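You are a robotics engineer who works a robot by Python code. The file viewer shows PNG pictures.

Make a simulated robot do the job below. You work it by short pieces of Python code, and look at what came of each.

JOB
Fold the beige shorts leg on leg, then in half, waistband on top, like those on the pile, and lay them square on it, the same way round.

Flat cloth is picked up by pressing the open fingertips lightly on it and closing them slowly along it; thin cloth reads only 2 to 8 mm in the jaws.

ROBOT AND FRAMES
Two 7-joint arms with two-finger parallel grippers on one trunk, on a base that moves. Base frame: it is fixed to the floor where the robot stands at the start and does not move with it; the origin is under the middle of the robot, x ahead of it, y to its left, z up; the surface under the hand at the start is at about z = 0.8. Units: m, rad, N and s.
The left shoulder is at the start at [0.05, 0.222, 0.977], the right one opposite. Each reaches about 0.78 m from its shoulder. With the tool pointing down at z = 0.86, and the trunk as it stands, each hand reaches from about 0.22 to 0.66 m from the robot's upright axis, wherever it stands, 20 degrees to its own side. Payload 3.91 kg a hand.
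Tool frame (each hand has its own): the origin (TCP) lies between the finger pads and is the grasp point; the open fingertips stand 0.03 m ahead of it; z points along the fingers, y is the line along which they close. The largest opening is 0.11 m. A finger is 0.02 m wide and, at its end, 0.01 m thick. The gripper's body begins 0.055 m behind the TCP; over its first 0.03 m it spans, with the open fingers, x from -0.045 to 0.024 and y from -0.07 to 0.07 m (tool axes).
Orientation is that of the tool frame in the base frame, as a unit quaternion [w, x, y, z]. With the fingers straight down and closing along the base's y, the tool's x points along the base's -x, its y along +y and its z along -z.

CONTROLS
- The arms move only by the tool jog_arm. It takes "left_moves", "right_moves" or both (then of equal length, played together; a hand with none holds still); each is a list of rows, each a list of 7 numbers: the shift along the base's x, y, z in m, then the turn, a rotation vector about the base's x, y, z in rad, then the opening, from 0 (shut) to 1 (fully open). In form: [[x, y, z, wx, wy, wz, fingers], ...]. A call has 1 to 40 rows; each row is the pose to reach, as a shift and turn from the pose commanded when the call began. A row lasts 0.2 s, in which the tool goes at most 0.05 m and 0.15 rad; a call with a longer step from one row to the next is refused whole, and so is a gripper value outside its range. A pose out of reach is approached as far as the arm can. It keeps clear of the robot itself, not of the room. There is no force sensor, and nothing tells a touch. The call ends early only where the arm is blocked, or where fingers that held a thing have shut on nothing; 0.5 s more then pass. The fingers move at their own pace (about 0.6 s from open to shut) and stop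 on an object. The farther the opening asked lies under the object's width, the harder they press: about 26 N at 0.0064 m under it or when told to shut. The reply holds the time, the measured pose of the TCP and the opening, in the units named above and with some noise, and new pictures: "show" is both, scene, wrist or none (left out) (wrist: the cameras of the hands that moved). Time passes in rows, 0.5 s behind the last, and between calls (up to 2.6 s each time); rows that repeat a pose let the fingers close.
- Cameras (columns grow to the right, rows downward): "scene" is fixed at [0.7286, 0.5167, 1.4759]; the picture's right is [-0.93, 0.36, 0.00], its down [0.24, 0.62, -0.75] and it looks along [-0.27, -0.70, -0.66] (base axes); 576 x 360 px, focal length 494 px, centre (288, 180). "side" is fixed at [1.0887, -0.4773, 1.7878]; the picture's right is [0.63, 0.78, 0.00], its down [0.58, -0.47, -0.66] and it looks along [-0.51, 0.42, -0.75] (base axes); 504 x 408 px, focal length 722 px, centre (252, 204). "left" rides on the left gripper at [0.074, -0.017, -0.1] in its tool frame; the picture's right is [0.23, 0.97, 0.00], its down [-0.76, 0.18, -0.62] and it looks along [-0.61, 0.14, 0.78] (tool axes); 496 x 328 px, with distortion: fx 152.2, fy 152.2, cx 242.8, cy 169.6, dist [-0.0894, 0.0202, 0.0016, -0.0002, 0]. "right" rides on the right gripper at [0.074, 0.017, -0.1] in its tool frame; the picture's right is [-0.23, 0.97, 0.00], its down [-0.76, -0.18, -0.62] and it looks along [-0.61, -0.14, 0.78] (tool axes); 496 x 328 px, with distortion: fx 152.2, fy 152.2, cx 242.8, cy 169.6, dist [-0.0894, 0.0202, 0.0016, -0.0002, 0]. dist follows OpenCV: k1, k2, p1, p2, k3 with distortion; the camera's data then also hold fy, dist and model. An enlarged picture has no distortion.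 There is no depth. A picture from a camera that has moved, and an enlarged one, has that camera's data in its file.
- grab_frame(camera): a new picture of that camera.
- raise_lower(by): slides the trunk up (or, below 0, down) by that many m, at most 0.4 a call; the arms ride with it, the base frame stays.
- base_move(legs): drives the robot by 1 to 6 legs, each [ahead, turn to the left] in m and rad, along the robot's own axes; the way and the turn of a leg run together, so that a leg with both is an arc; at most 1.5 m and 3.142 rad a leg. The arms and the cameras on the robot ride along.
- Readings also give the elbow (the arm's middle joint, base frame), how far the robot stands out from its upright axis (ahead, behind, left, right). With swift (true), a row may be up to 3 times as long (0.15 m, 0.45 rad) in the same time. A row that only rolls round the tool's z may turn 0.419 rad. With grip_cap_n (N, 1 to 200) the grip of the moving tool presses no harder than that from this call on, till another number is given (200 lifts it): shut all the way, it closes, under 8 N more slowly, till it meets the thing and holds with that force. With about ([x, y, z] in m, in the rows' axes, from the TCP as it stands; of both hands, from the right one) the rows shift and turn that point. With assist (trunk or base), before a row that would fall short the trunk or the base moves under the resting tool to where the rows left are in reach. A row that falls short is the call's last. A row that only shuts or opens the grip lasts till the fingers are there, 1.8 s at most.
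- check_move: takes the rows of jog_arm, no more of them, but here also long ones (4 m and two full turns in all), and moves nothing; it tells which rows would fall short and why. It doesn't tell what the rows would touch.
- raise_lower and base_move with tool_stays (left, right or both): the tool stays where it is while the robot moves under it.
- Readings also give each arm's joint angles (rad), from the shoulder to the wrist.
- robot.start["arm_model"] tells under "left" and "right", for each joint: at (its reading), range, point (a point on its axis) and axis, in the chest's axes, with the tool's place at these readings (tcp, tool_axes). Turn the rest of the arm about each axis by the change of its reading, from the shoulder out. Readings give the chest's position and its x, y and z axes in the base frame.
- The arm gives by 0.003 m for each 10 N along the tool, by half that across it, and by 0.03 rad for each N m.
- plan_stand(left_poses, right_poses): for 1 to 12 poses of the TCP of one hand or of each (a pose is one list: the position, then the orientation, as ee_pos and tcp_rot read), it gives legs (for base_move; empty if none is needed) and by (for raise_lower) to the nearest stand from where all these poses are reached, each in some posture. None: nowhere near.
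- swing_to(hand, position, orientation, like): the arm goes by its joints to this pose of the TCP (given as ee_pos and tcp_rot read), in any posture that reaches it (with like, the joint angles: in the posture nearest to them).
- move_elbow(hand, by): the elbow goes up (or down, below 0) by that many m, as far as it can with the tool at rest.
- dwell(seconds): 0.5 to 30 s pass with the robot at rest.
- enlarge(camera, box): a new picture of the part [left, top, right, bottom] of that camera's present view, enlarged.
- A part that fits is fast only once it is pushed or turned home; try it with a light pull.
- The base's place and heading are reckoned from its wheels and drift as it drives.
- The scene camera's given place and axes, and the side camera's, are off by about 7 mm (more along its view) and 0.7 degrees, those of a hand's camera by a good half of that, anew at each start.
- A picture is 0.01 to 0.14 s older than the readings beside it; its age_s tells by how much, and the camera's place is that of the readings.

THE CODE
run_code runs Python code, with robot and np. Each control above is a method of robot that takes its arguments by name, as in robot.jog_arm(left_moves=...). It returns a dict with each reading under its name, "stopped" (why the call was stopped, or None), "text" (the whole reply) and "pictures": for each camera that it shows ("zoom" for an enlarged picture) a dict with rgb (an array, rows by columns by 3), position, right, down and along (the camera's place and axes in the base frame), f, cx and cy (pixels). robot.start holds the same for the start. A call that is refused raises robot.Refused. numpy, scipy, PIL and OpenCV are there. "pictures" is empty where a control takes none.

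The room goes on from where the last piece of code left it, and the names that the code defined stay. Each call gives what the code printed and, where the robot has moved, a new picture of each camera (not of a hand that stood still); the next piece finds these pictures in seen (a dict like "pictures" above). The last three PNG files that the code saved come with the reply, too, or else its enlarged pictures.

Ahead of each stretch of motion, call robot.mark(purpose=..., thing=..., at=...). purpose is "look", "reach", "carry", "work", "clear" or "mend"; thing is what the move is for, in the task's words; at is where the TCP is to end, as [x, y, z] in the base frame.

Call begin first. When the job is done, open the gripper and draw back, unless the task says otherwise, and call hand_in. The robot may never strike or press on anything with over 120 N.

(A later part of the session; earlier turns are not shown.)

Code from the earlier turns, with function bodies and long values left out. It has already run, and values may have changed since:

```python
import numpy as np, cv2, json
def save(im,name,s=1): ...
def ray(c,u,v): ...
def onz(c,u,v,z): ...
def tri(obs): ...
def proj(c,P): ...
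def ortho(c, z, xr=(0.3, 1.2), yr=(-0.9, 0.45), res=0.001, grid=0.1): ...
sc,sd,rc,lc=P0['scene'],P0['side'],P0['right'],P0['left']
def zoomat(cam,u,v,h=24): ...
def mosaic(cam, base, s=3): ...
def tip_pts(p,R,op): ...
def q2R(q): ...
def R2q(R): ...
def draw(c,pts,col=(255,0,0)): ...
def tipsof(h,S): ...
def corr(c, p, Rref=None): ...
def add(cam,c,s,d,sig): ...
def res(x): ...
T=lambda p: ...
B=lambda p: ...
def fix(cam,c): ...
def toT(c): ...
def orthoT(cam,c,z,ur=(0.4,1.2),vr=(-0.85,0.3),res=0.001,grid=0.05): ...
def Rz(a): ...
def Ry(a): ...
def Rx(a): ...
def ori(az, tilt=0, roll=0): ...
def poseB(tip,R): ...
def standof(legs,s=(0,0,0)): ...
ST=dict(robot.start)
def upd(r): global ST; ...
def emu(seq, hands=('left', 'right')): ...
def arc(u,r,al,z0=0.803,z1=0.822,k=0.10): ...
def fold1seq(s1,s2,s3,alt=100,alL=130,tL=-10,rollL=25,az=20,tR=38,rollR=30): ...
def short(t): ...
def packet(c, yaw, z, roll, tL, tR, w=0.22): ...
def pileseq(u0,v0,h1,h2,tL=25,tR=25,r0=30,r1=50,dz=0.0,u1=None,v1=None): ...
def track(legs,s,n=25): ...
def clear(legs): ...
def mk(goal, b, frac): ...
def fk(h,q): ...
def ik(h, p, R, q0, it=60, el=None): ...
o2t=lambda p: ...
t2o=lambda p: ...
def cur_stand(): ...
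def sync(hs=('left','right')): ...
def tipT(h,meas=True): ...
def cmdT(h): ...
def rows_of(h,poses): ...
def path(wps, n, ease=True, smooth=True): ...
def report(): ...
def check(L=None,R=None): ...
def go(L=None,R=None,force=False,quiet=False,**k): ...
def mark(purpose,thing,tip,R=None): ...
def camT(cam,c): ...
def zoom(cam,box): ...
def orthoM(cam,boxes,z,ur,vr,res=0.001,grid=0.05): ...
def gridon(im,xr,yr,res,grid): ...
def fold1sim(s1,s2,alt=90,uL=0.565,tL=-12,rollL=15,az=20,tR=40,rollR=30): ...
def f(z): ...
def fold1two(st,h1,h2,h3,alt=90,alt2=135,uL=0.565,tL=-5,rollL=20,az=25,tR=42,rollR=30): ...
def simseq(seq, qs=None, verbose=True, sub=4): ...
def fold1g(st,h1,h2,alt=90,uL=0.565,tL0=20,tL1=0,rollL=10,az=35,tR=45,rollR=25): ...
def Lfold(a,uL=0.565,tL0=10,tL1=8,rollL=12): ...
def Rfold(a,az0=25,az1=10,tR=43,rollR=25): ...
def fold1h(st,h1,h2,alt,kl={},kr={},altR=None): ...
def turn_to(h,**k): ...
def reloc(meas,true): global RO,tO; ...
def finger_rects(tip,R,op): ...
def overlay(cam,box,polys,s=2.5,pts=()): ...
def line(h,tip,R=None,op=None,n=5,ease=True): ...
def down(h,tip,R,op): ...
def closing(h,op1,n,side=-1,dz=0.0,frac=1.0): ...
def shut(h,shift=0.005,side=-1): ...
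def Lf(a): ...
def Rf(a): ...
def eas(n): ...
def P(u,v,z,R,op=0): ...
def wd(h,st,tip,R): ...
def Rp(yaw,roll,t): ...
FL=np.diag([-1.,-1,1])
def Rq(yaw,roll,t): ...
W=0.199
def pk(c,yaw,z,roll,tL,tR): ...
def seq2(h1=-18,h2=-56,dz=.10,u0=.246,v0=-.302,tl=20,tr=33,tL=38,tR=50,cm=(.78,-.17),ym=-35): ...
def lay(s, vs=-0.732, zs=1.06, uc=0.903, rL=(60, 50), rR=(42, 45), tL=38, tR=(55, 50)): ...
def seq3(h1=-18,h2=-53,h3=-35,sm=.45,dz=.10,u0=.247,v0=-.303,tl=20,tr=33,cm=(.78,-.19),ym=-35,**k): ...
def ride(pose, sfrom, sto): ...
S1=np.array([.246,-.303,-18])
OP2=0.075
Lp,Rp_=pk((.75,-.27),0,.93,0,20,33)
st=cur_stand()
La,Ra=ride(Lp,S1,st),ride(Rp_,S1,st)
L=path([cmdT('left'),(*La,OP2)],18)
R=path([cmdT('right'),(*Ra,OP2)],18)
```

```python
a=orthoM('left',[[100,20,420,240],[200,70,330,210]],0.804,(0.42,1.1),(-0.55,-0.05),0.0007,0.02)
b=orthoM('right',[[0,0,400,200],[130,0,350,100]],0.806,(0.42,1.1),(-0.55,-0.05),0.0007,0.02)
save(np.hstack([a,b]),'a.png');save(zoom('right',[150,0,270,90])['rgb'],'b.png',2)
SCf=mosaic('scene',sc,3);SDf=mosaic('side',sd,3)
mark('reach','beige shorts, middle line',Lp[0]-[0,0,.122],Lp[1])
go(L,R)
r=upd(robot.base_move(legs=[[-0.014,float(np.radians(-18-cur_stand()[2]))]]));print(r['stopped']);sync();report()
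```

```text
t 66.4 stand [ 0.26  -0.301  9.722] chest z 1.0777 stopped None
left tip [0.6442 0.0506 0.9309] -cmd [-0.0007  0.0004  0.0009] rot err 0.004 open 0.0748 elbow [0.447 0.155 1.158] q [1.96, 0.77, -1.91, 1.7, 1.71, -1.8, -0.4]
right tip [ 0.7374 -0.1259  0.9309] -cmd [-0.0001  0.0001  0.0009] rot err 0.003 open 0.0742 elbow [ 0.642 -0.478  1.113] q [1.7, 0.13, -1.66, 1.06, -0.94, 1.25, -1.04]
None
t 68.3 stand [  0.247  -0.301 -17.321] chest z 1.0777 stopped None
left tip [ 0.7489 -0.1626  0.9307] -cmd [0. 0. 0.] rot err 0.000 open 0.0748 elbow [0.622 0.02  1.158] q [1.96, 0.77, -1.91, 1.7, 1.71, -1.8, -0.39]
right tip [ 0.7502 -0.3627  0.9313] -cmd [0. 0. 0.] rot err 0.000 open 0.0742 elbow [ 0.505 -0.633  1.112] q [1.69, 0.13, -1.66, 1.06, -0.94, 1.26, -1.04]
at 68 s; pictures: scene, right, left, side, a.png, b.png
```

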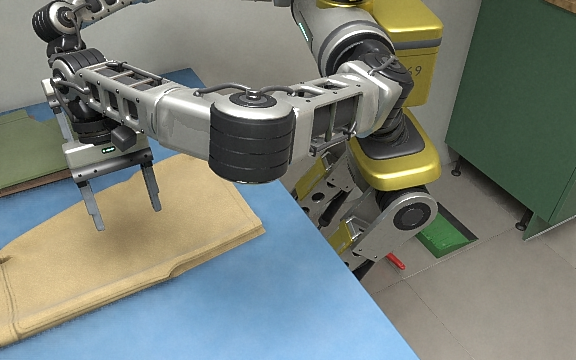

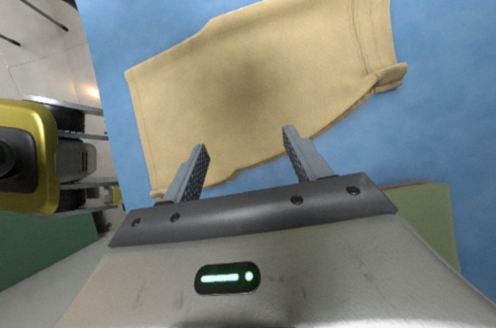

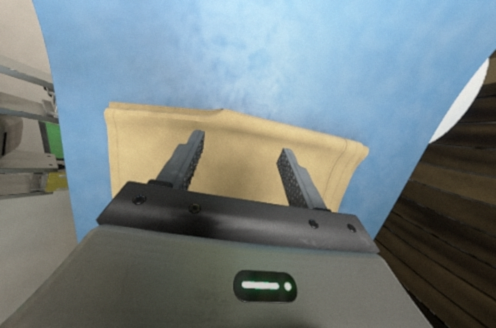

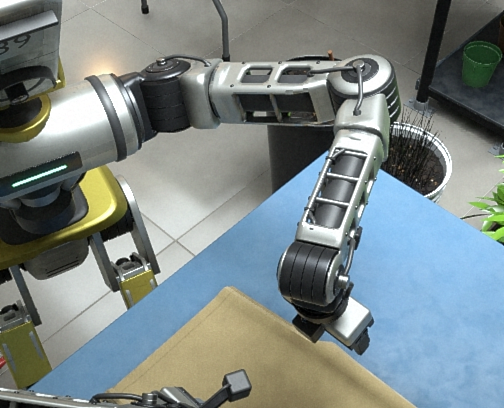

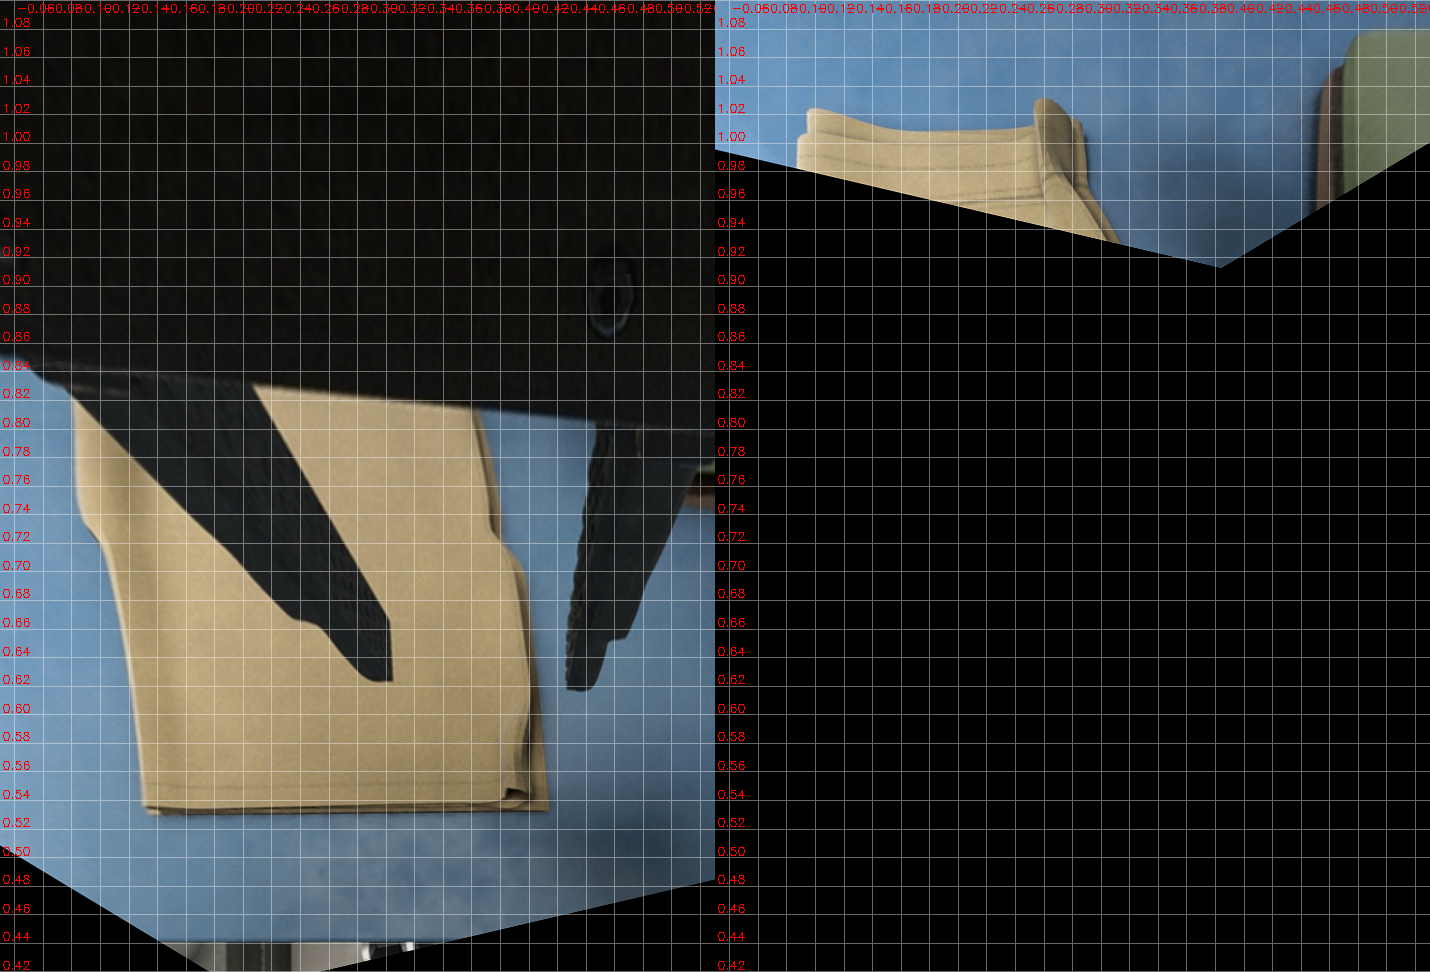

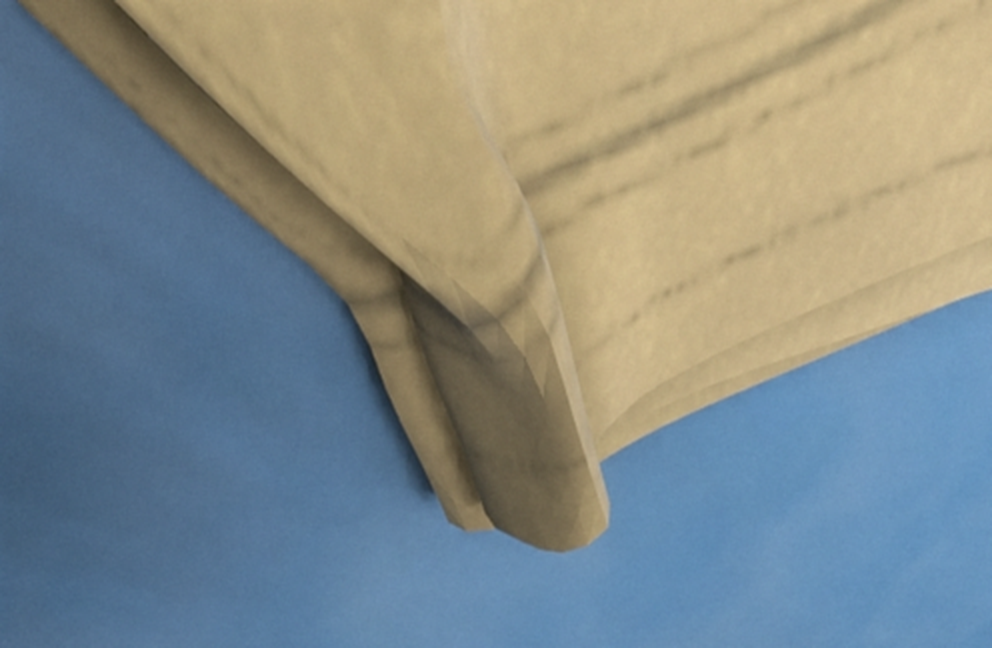

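```python
a=orthoM('right',[[60,0,496,328],[100,0,300,140],[250,0,440,140],[120,100,320,220],[370,160,496,300]],0.804,(0.42,1.2),(-0.65,0.0),0.0008,0.05)
b=orthoM('left',[[30,0,470,240],[80,80,260,200],[240,90,400,220]],0.804,(0.42,1.2),(-0.4,0.25),0.0008,0.05)
save(np.hstack([a,b]),'a.png')
c=camT('scene',zoom('scene',[60,150,190,250]));cs=camT('side',zoom('side',[270,270,400,380]))
tp=tip_pts(tipT('left')[0]-.03*tipT('left')[1][:,2],tipT('left')[1],ST['left_opening'])
save(draw(c,tp),'b.png',2);save(draw(cs,tp),'c.png',2)
```

```text
at 68 s; pictures: a.png, b.png, c.png
```

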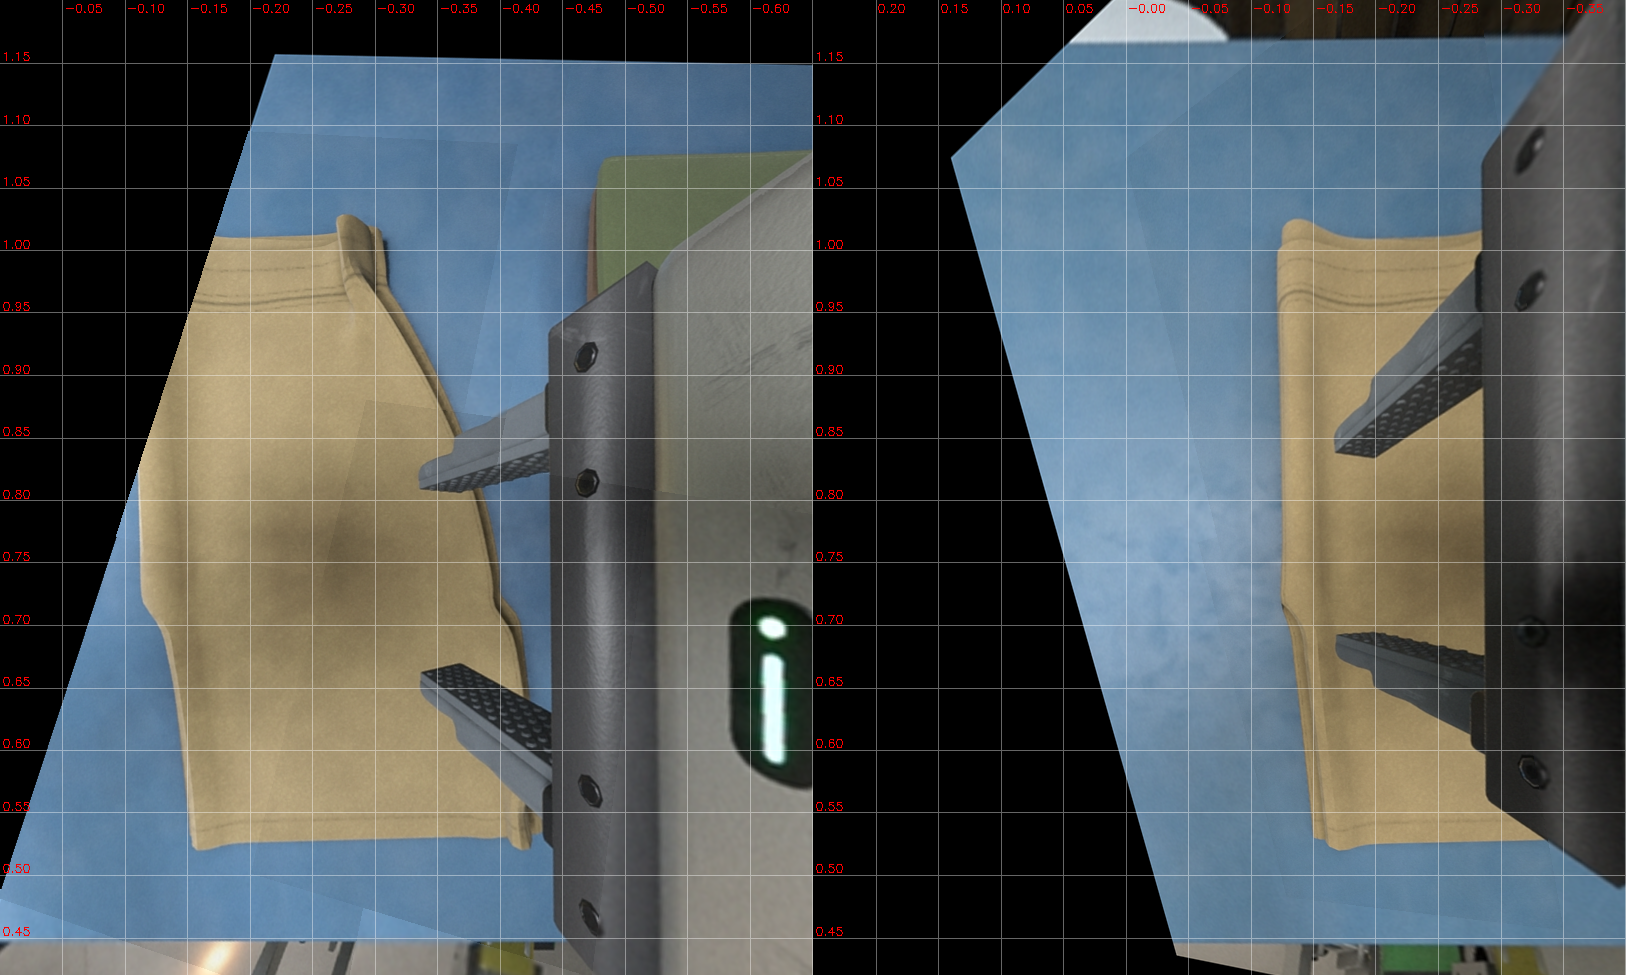

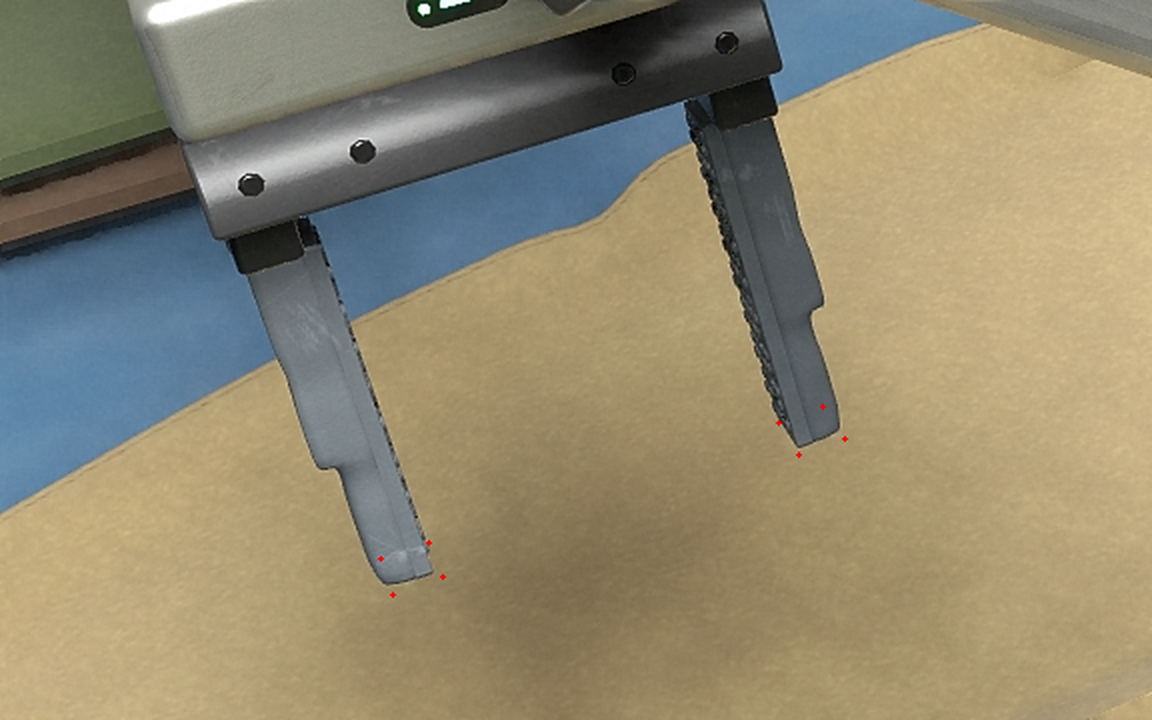

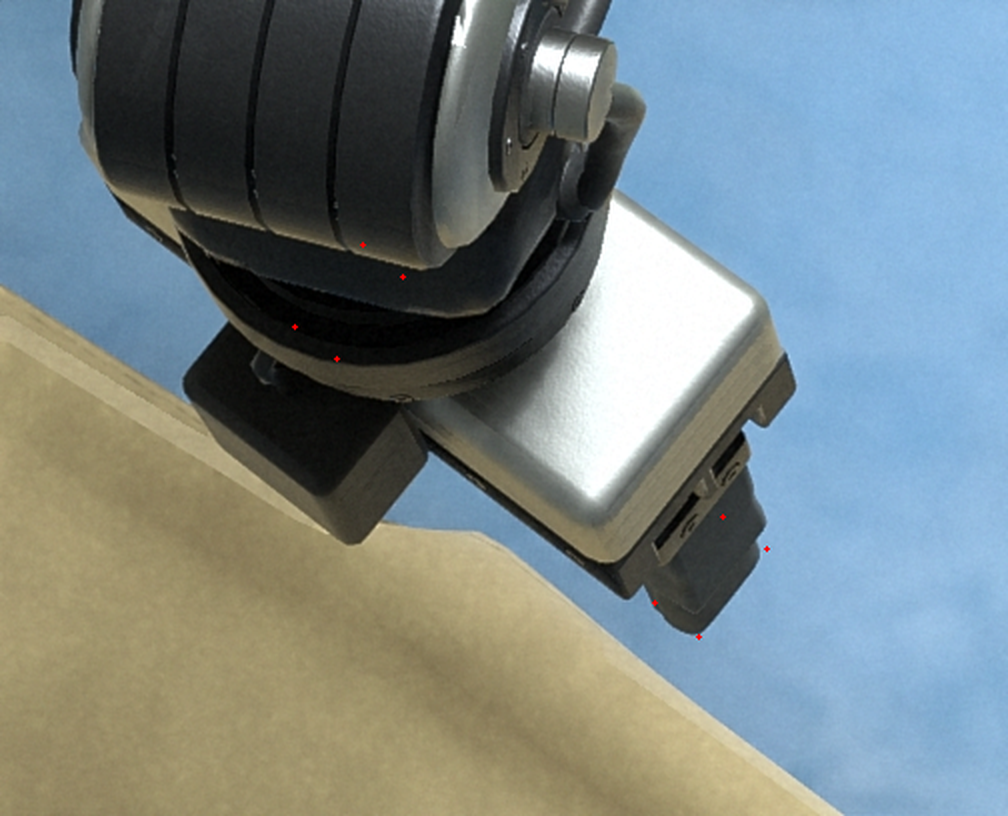

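```python
UM=0.752
RLp,RRp=Rq(0,0,20),Rq(0,0,33)
gL=np.array([UM,-.170,.8022+.0034]);gR=np.array([UM,-.369,.8022+.0054])
def down2(h,tip,R,op):
    c=cmdT(h);tip=np.array(tip)
    return path([c,(tip+[0,0,.022],R,op)],5,ease=False)+[(tip+[0,0,d],R,op) for d in(.012,.006,.002,0)]
mark('reach','beige shorts, middle line',gR,RRp)
go(down2('left',gL,RLp,OP2),down2('right',gR,RRp,OP2))
BEF={c:zoom(c,b) for c,b in(('scene',[0,130,280,360]),('right',[60,20,460,240]))}
def closeS(h,op1,n,dz=0):
    tip,R,op0=cmdT(h);return [(tip+[0,0,dz],R,op0+(op1-op0)*i/n) for i in range(1,n+1)]
go(closeS('left',.051,6),closeS('right',.051,6))
AFT={c:zoom(c,b) for c,b in(('scene',[0,130,280,360]),('right',[60,20,460,240]))}
save(np.vstack([BEF['scene']['rgb'],AFT['scene']['rgb']]),'a.png',2);save(np.vstack([BEF['right']['rgb'],AFT['right']['rgb']]),'b.png',2)
```

```text
t 70.4 stand [  0.247  -0.301 -17.321] chest z 1.0774 stopped None
left tip [ 0.7518 -0.17    0.8079] -cmd [-0.0002 -0.      0.0023] rot err 0.003 open 0.0748 elbow [0.639 0.003 1.106] q [1.73, 0.72, -2.0, 1.68, 1.54, -1.57, -0.34]
right tip [ 0.7521 -0.3696  0.8097] -cmd [ 0.0001 -0.0006  0.0021] rot err 0.004 open 0.0742 elbow [ 0.506 -0.631  1.047] q [1.48, 0.13, -1.72, 1.02, -1.03, 1.1, -1.16]
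t 72.5 stand [  0.247  -0.301 -17.321] chest z 1.0772 stopped None
left tip [ 0.7521 -0.1709  0.808 ] -cmd [ 0.0001 -0.0009  0.0024] rot err 0.002 open 0.0505 elbow [0.639 0.003 1.106] q [1.73, 0.72, -2.0, 1.67, 1.54, -1.57, -0.33]
right tip [ 0.7518 -0.3693  0.8096] -cmd [-0.0002 -0.0003  0.002 ] rot err 0.007 open 0.0505 elbow [ 0.506 -0.631  1.046] q [1.48, 0.13, -1.72, 1.01, -1.03, 1.1, -1.15]
at 73 s; pictures: scene, right, left, side, a.png, b.png
```

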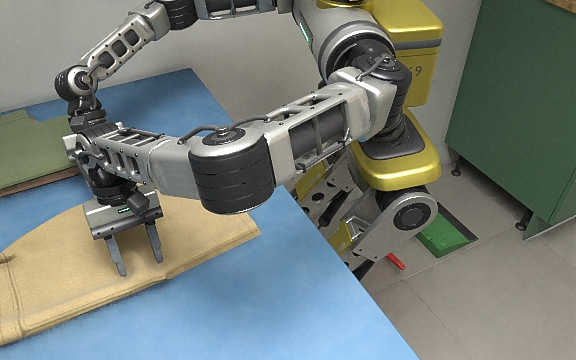

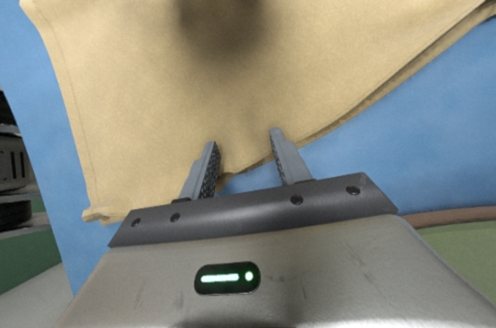

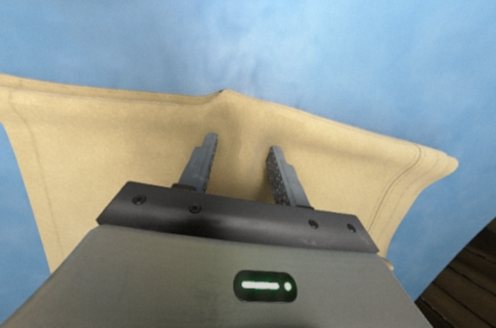

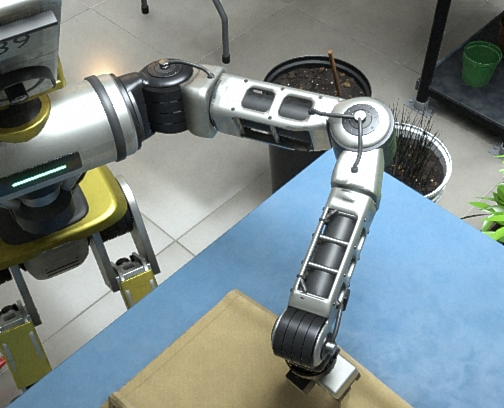

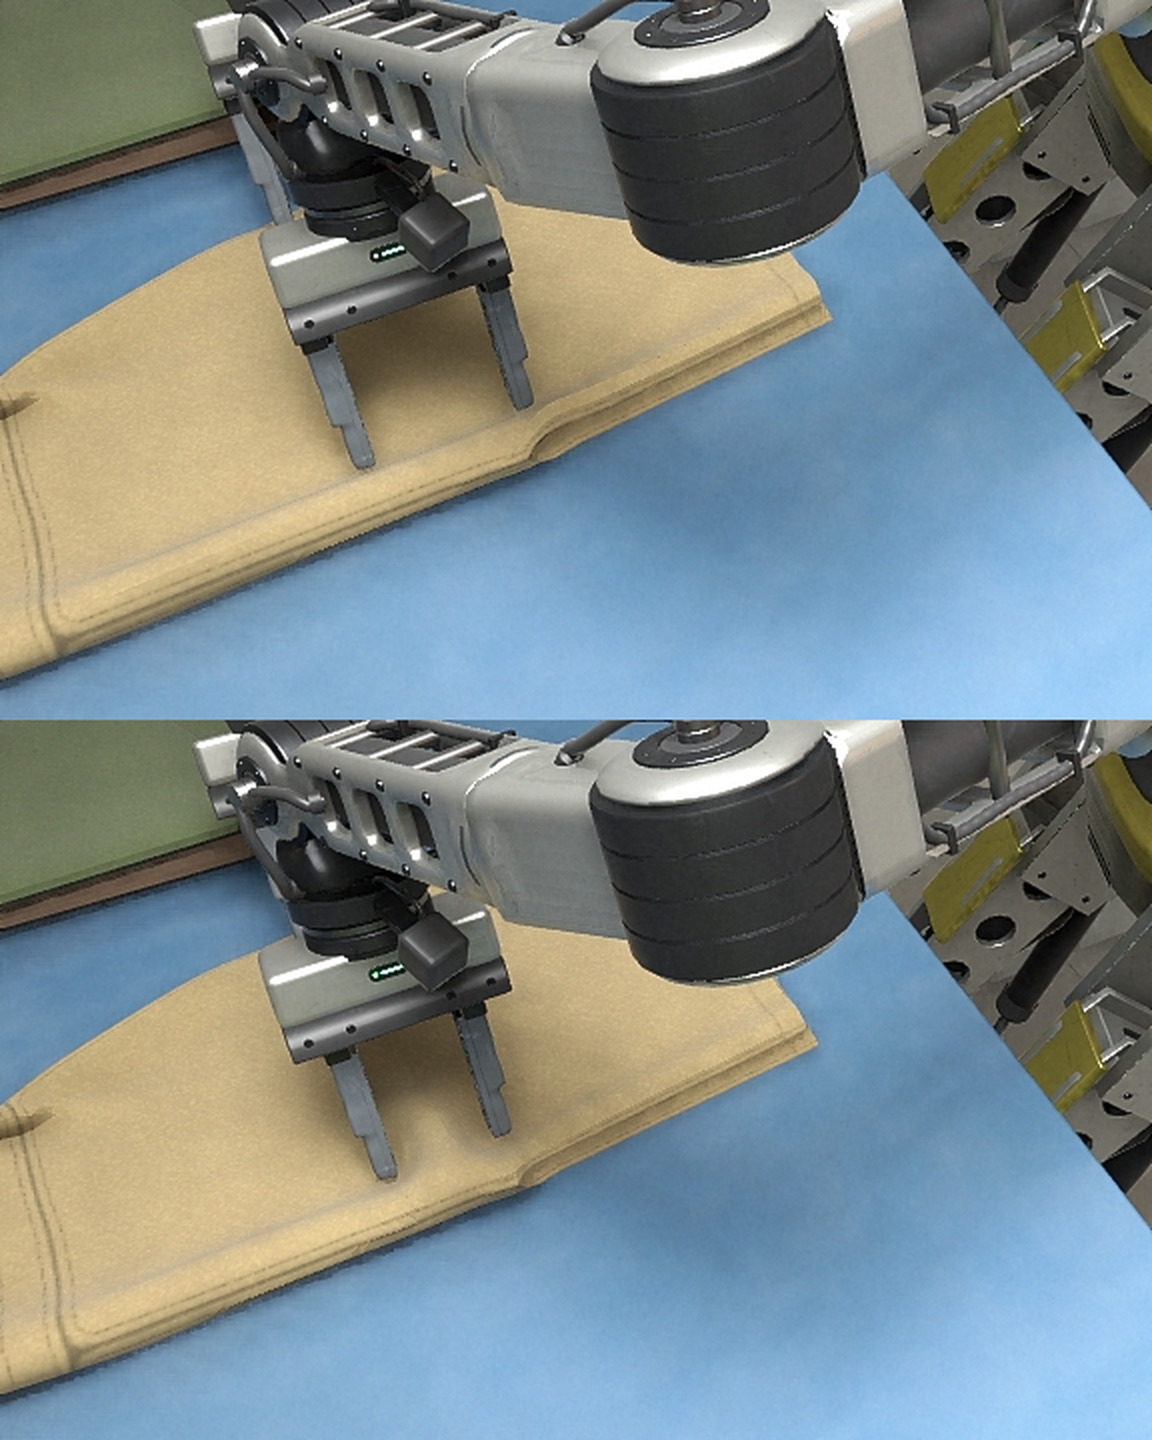

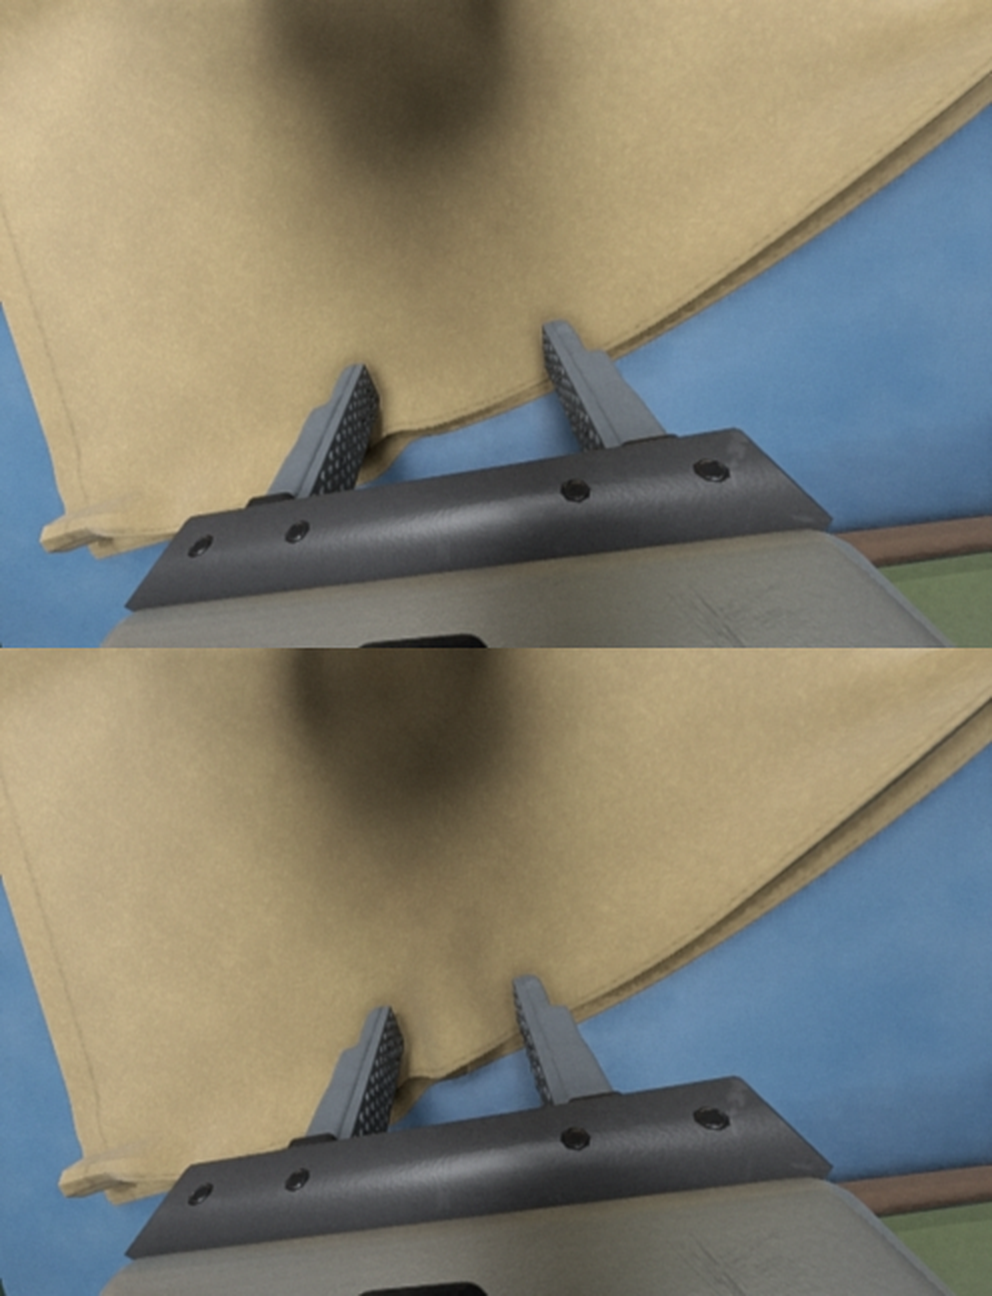

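```python
def fin(h):
    tip,R,_=cmdT(h);return closeS(h,.015,9)+[(tip,R,0.0)]*3
go(fin('left'),fin('right'))
save(zoom('scene',[0,130,280,360])['rgb'],'a.png',2);save(zoom('right',[130,60,360,210])['rgb'],'b.png',2);save(zoom('left',[130,40,360,200])['rgb'],'c.png',2)
```

```text
t 77.1 stand [  0.247  -0.301 -17.321] chest z 1.0772 stopped None
left tip [ 0.7527 -0.1714  0.808 ] -cmd [ 0.0007 -0.0014  0.0024] rot err 0.002 open 0.0107 elbow [0.639 0.003 1.105] q [1.72, 0.72, -1.99, 1.67, 1.54, -1.57, -0.33]
right tip [ 0.7527 -0.3689  0.8102] -cmd [0.0007 0.0001 0.0026] rot err 0.005 open 0.0104 elbow [ 0.506 -0.631  1.046] q [1.48, 0.12, -1.72, 1.01, -1.03, 1.1, -1.16]
at 77 s; pictures: scene, right, left, side, a.png, b.png, c.png
```

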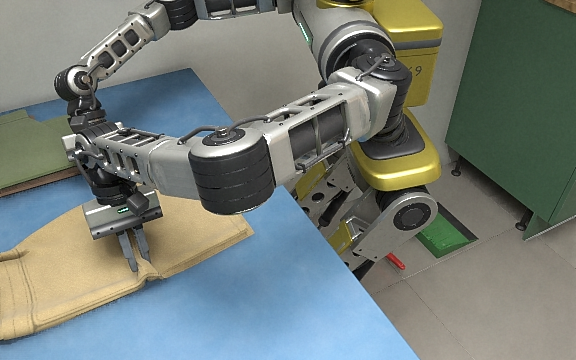

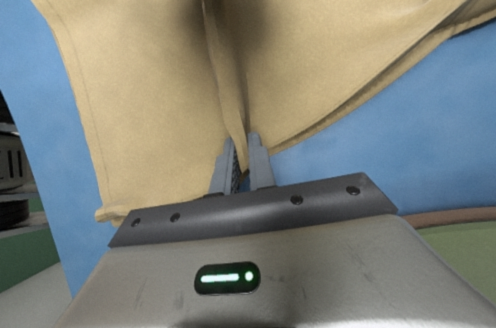

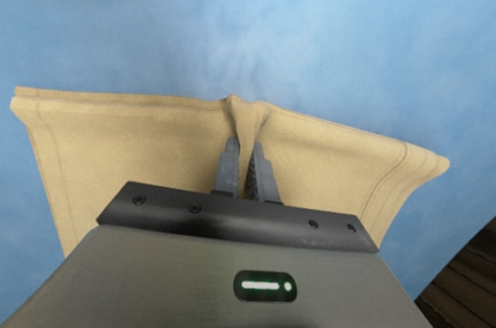

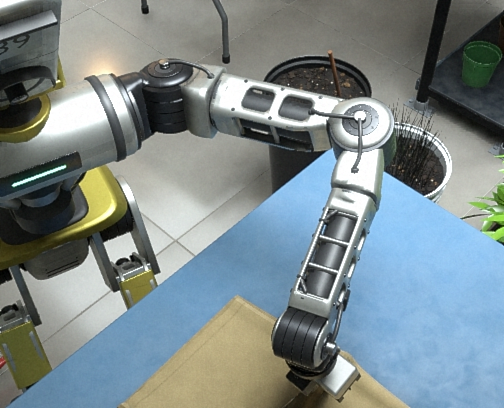

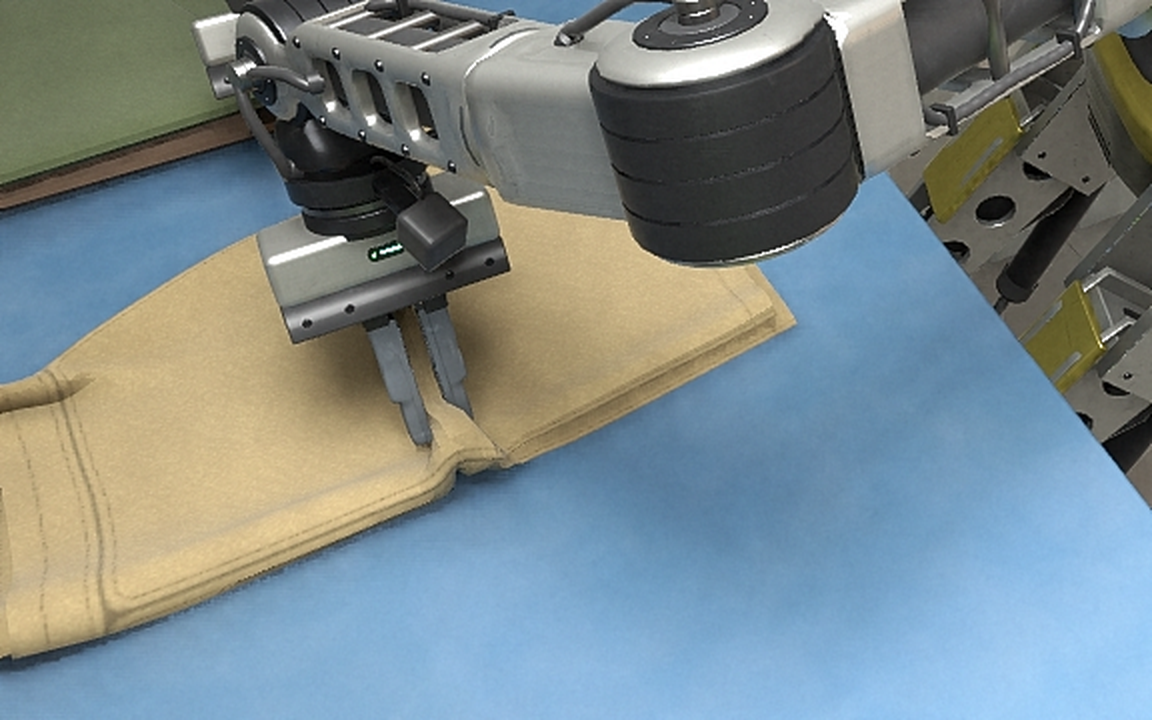

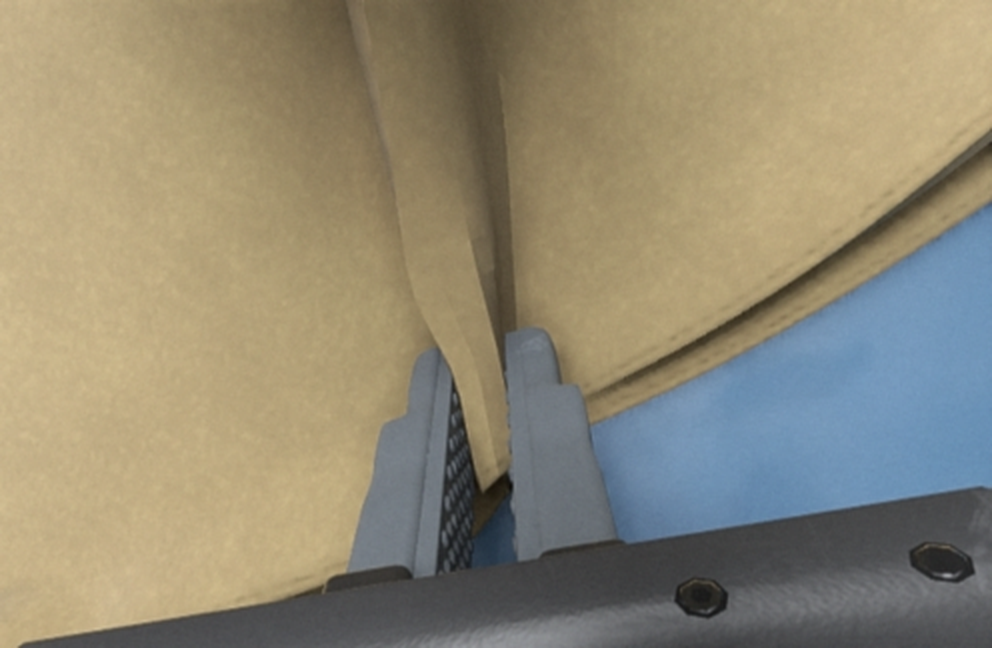

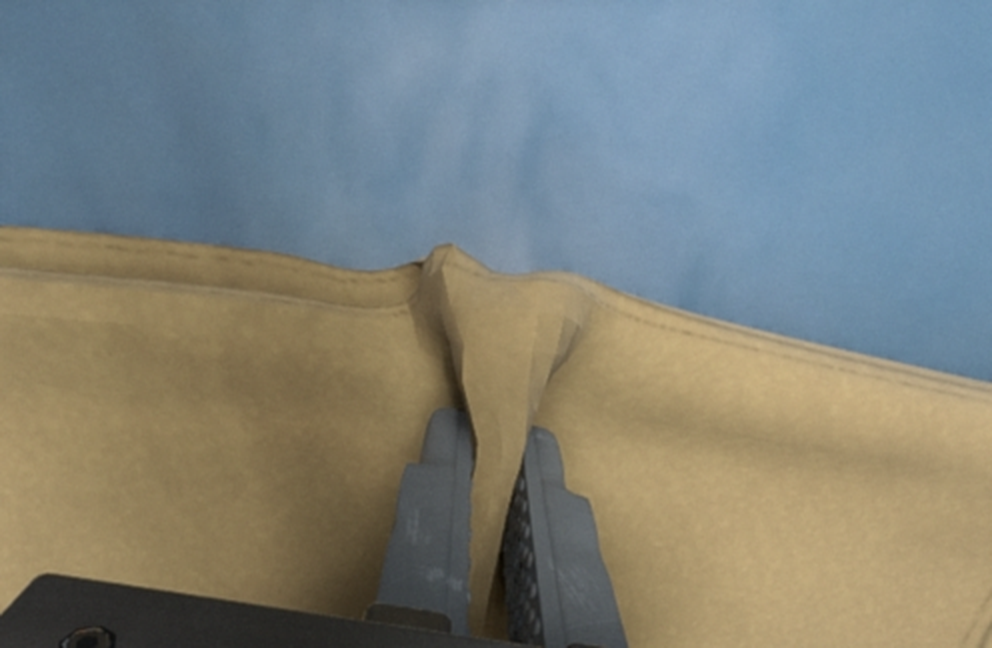

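```python
pl,pr=tipT('left')[0],tipT('right')[0];W=float(np.linalg.norm((pl-pr)[:2]));print(W)
c0=((pl+pr)/2)[:2]
def PK(c,yaw,z,roll,tL,tR,rollR=None,dzR=0.002):
    d=Rz(yaw)@np.array([0,W/2,0]);c=np.array([c[0],c[1],z])
    return (c+d,Rq(yaw,roll,tL),0.0),(c-d+[0,0,dzR],Rq(yaw,roll if rollR is None else rollR,tR),0.0)
def both(ps): return [p[0] for p in ps],[p[1] for p in ps]
F=eas(16)
ps=[PK(c0,0,.808+.237*f,8*max(0,f-.5)*2,20,33) for f in F]
mark('work','beige shorts: fold in half',ps[-1][0][0],ps[-1][0][1])
go(*both(ps))
save(mosaic('scene',sc,2)['rgb'],'a.png');save(mosaic('side',sd,2)['rgb'],'b.png')
```

```text
0.1974629016320097
t 80.8 stand [  0.247  -0.301 -17.321] chest z 1.0771 stopped None
left tip [ 0.7531 -0.1719  1.0452] -cmd [ 0.0004 -0.0005  0.0002] rot err 0.004 open 0.0104 elbow [0.59  0.007 1.235] q [2.31, 0.67, -2.03, 1.64, 1.86, -1.85, -0.44]
right tip [ 0.7525 -0.3687  1.0469] -cmd [-0.0002  0.0002 -0.0001] rot err 0.006 open 0.0104 elbow [ 0.489 -0.64   1.17 ] q [1.89, 0.17, -1.57, 1.08, -0.92, 1.32, -1.0]
at 82 s; pictures: scene, right, left, side, a.png, b.png
```

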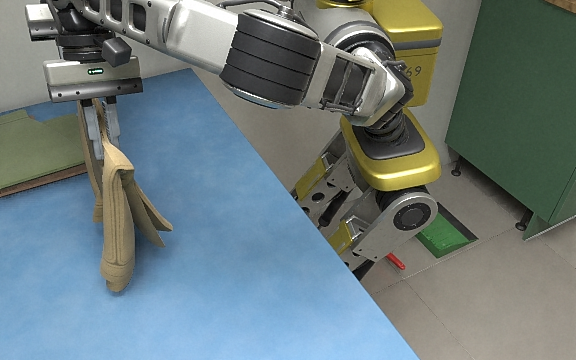

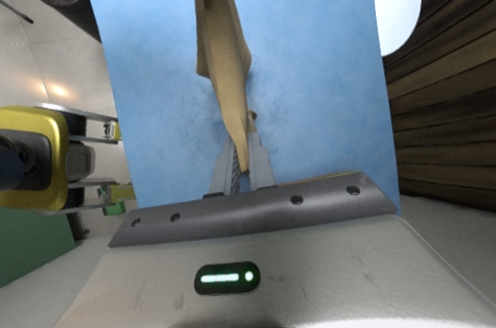

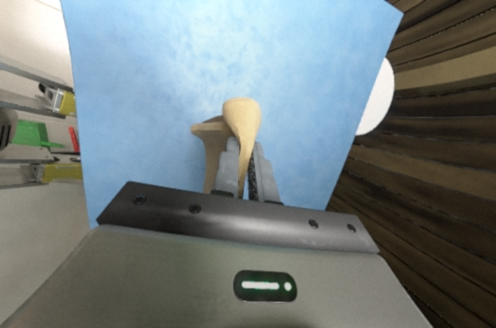

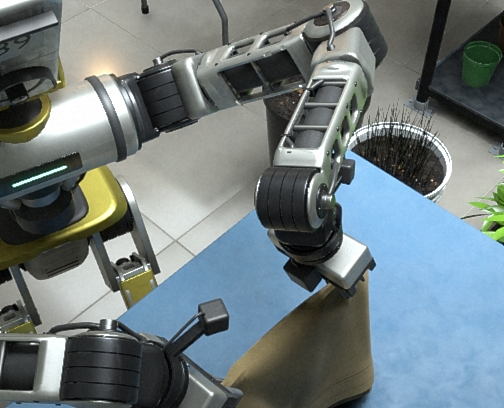

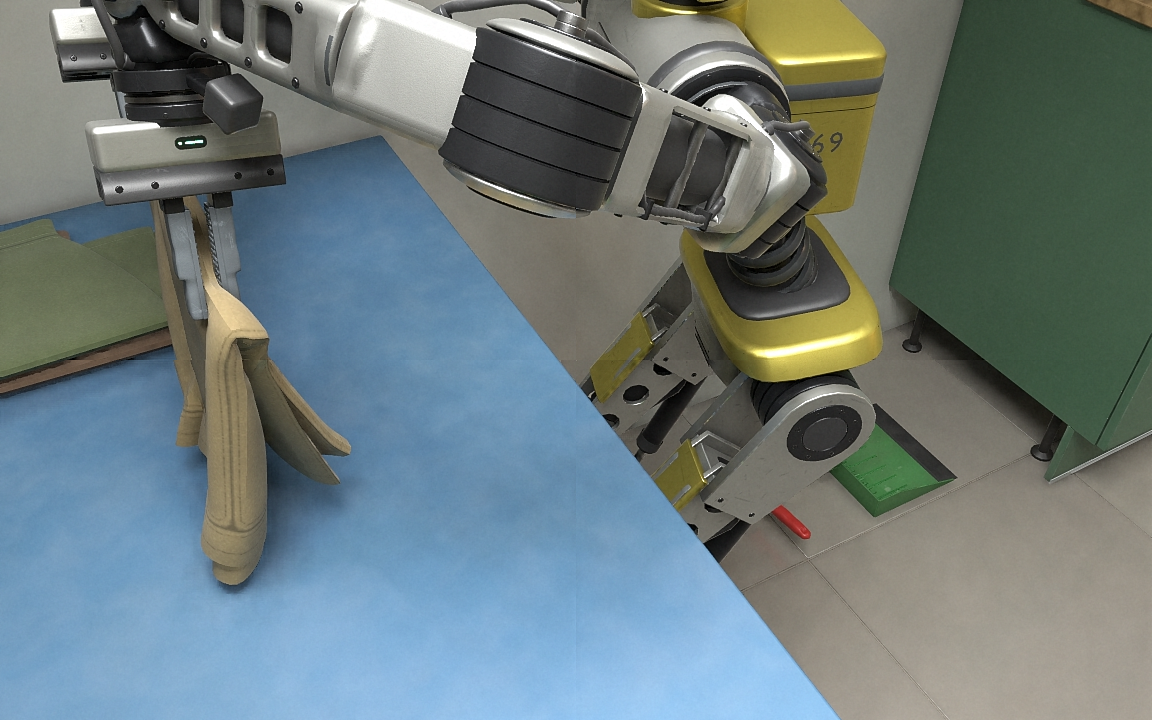

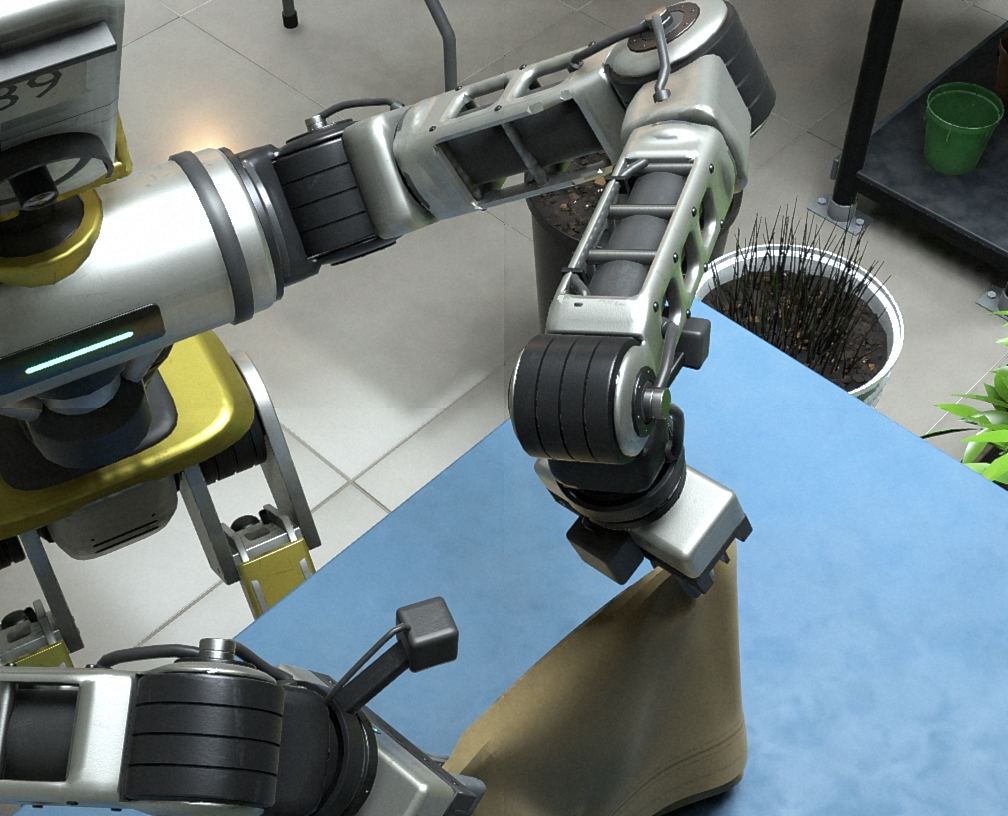

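```python
z1=zoom('scene',[70,140,200,310]);z2=zoom('left',[170,80,290,190])
save(np.hstack([cv2.resize(z1['rgb'],None,fx=2,fy=2),cv2.resize(z2['rgb'],(1089,720))]),'c.png')
def mixPK(a,b,f): return PK(np.array(a[0])+(np.array(b[0])-np.array(a[0]))*f,*[x+(y-x)*f for x,y in zip(a[1:],b[1:])])
A0=(c0,0,1.045,8,20,33,8);A1=((.775,-.235),-12,1.085,55,38,45,42)
ps=[mixPK(A0,A1,f) for f in eas(14)]
print(check(*both(ps)))
mark('carry','folded beige shorts to the pile',[1.002,-.512,.85],Rq(-90,50,38))
go(*both(ps))
```

```text
every row is in reach
t 88.1 stand [  0.247  -0.301 -17.321] chest z 1.0783 stopped None
left tip [ 0.7951 -0.1392  1.0849] -cmd [-0.0004 -0.0008 -0.0001] rot err 0.002 open 0.0104 elbow [0.566 0.033 1.249] q [2.45, 0.74, -2.2, 2.13, 1.12, -1.78, 0.01]
right tip [ 0.7546 -0.3316  1.0868] -cmd [ 0.0001 -0.     -0.0002] rot err 0.005 open 0.0104 elbow [ 0.445 -0.691  1.2  ] q [2.03, 0.39, -1.72, 1.7, -1.47, 0.56, -0.52]
at 88 s; pictures: scene, right, left, side
```

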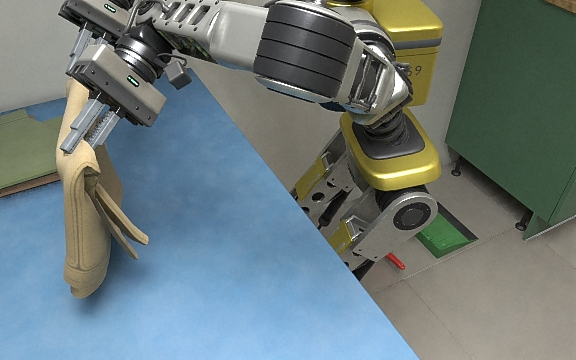

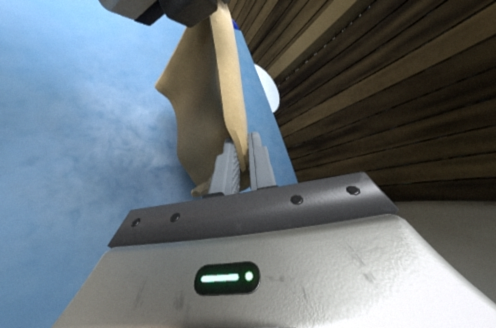

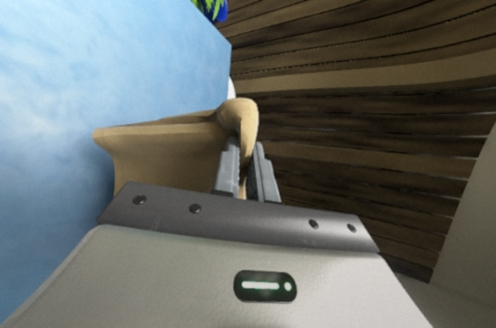

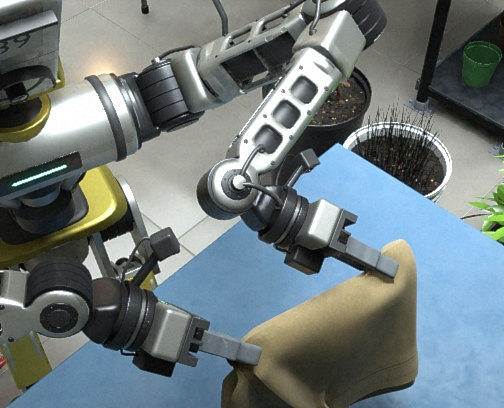

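```python
Z1=zoom('scene',[20,110,200,320]);Z2=zoom('left',[60,60,300,220]);Z3=zoom('right',[110,0,330,210])
save(Z1['rgb'],'a.png',2.5);save(Z2['rgb'],'b.png',2.5);save(Z3['rgb'],'c.png',2.5)
```

```text
at 89 s; pictures: a.png, b.png, c.png
```

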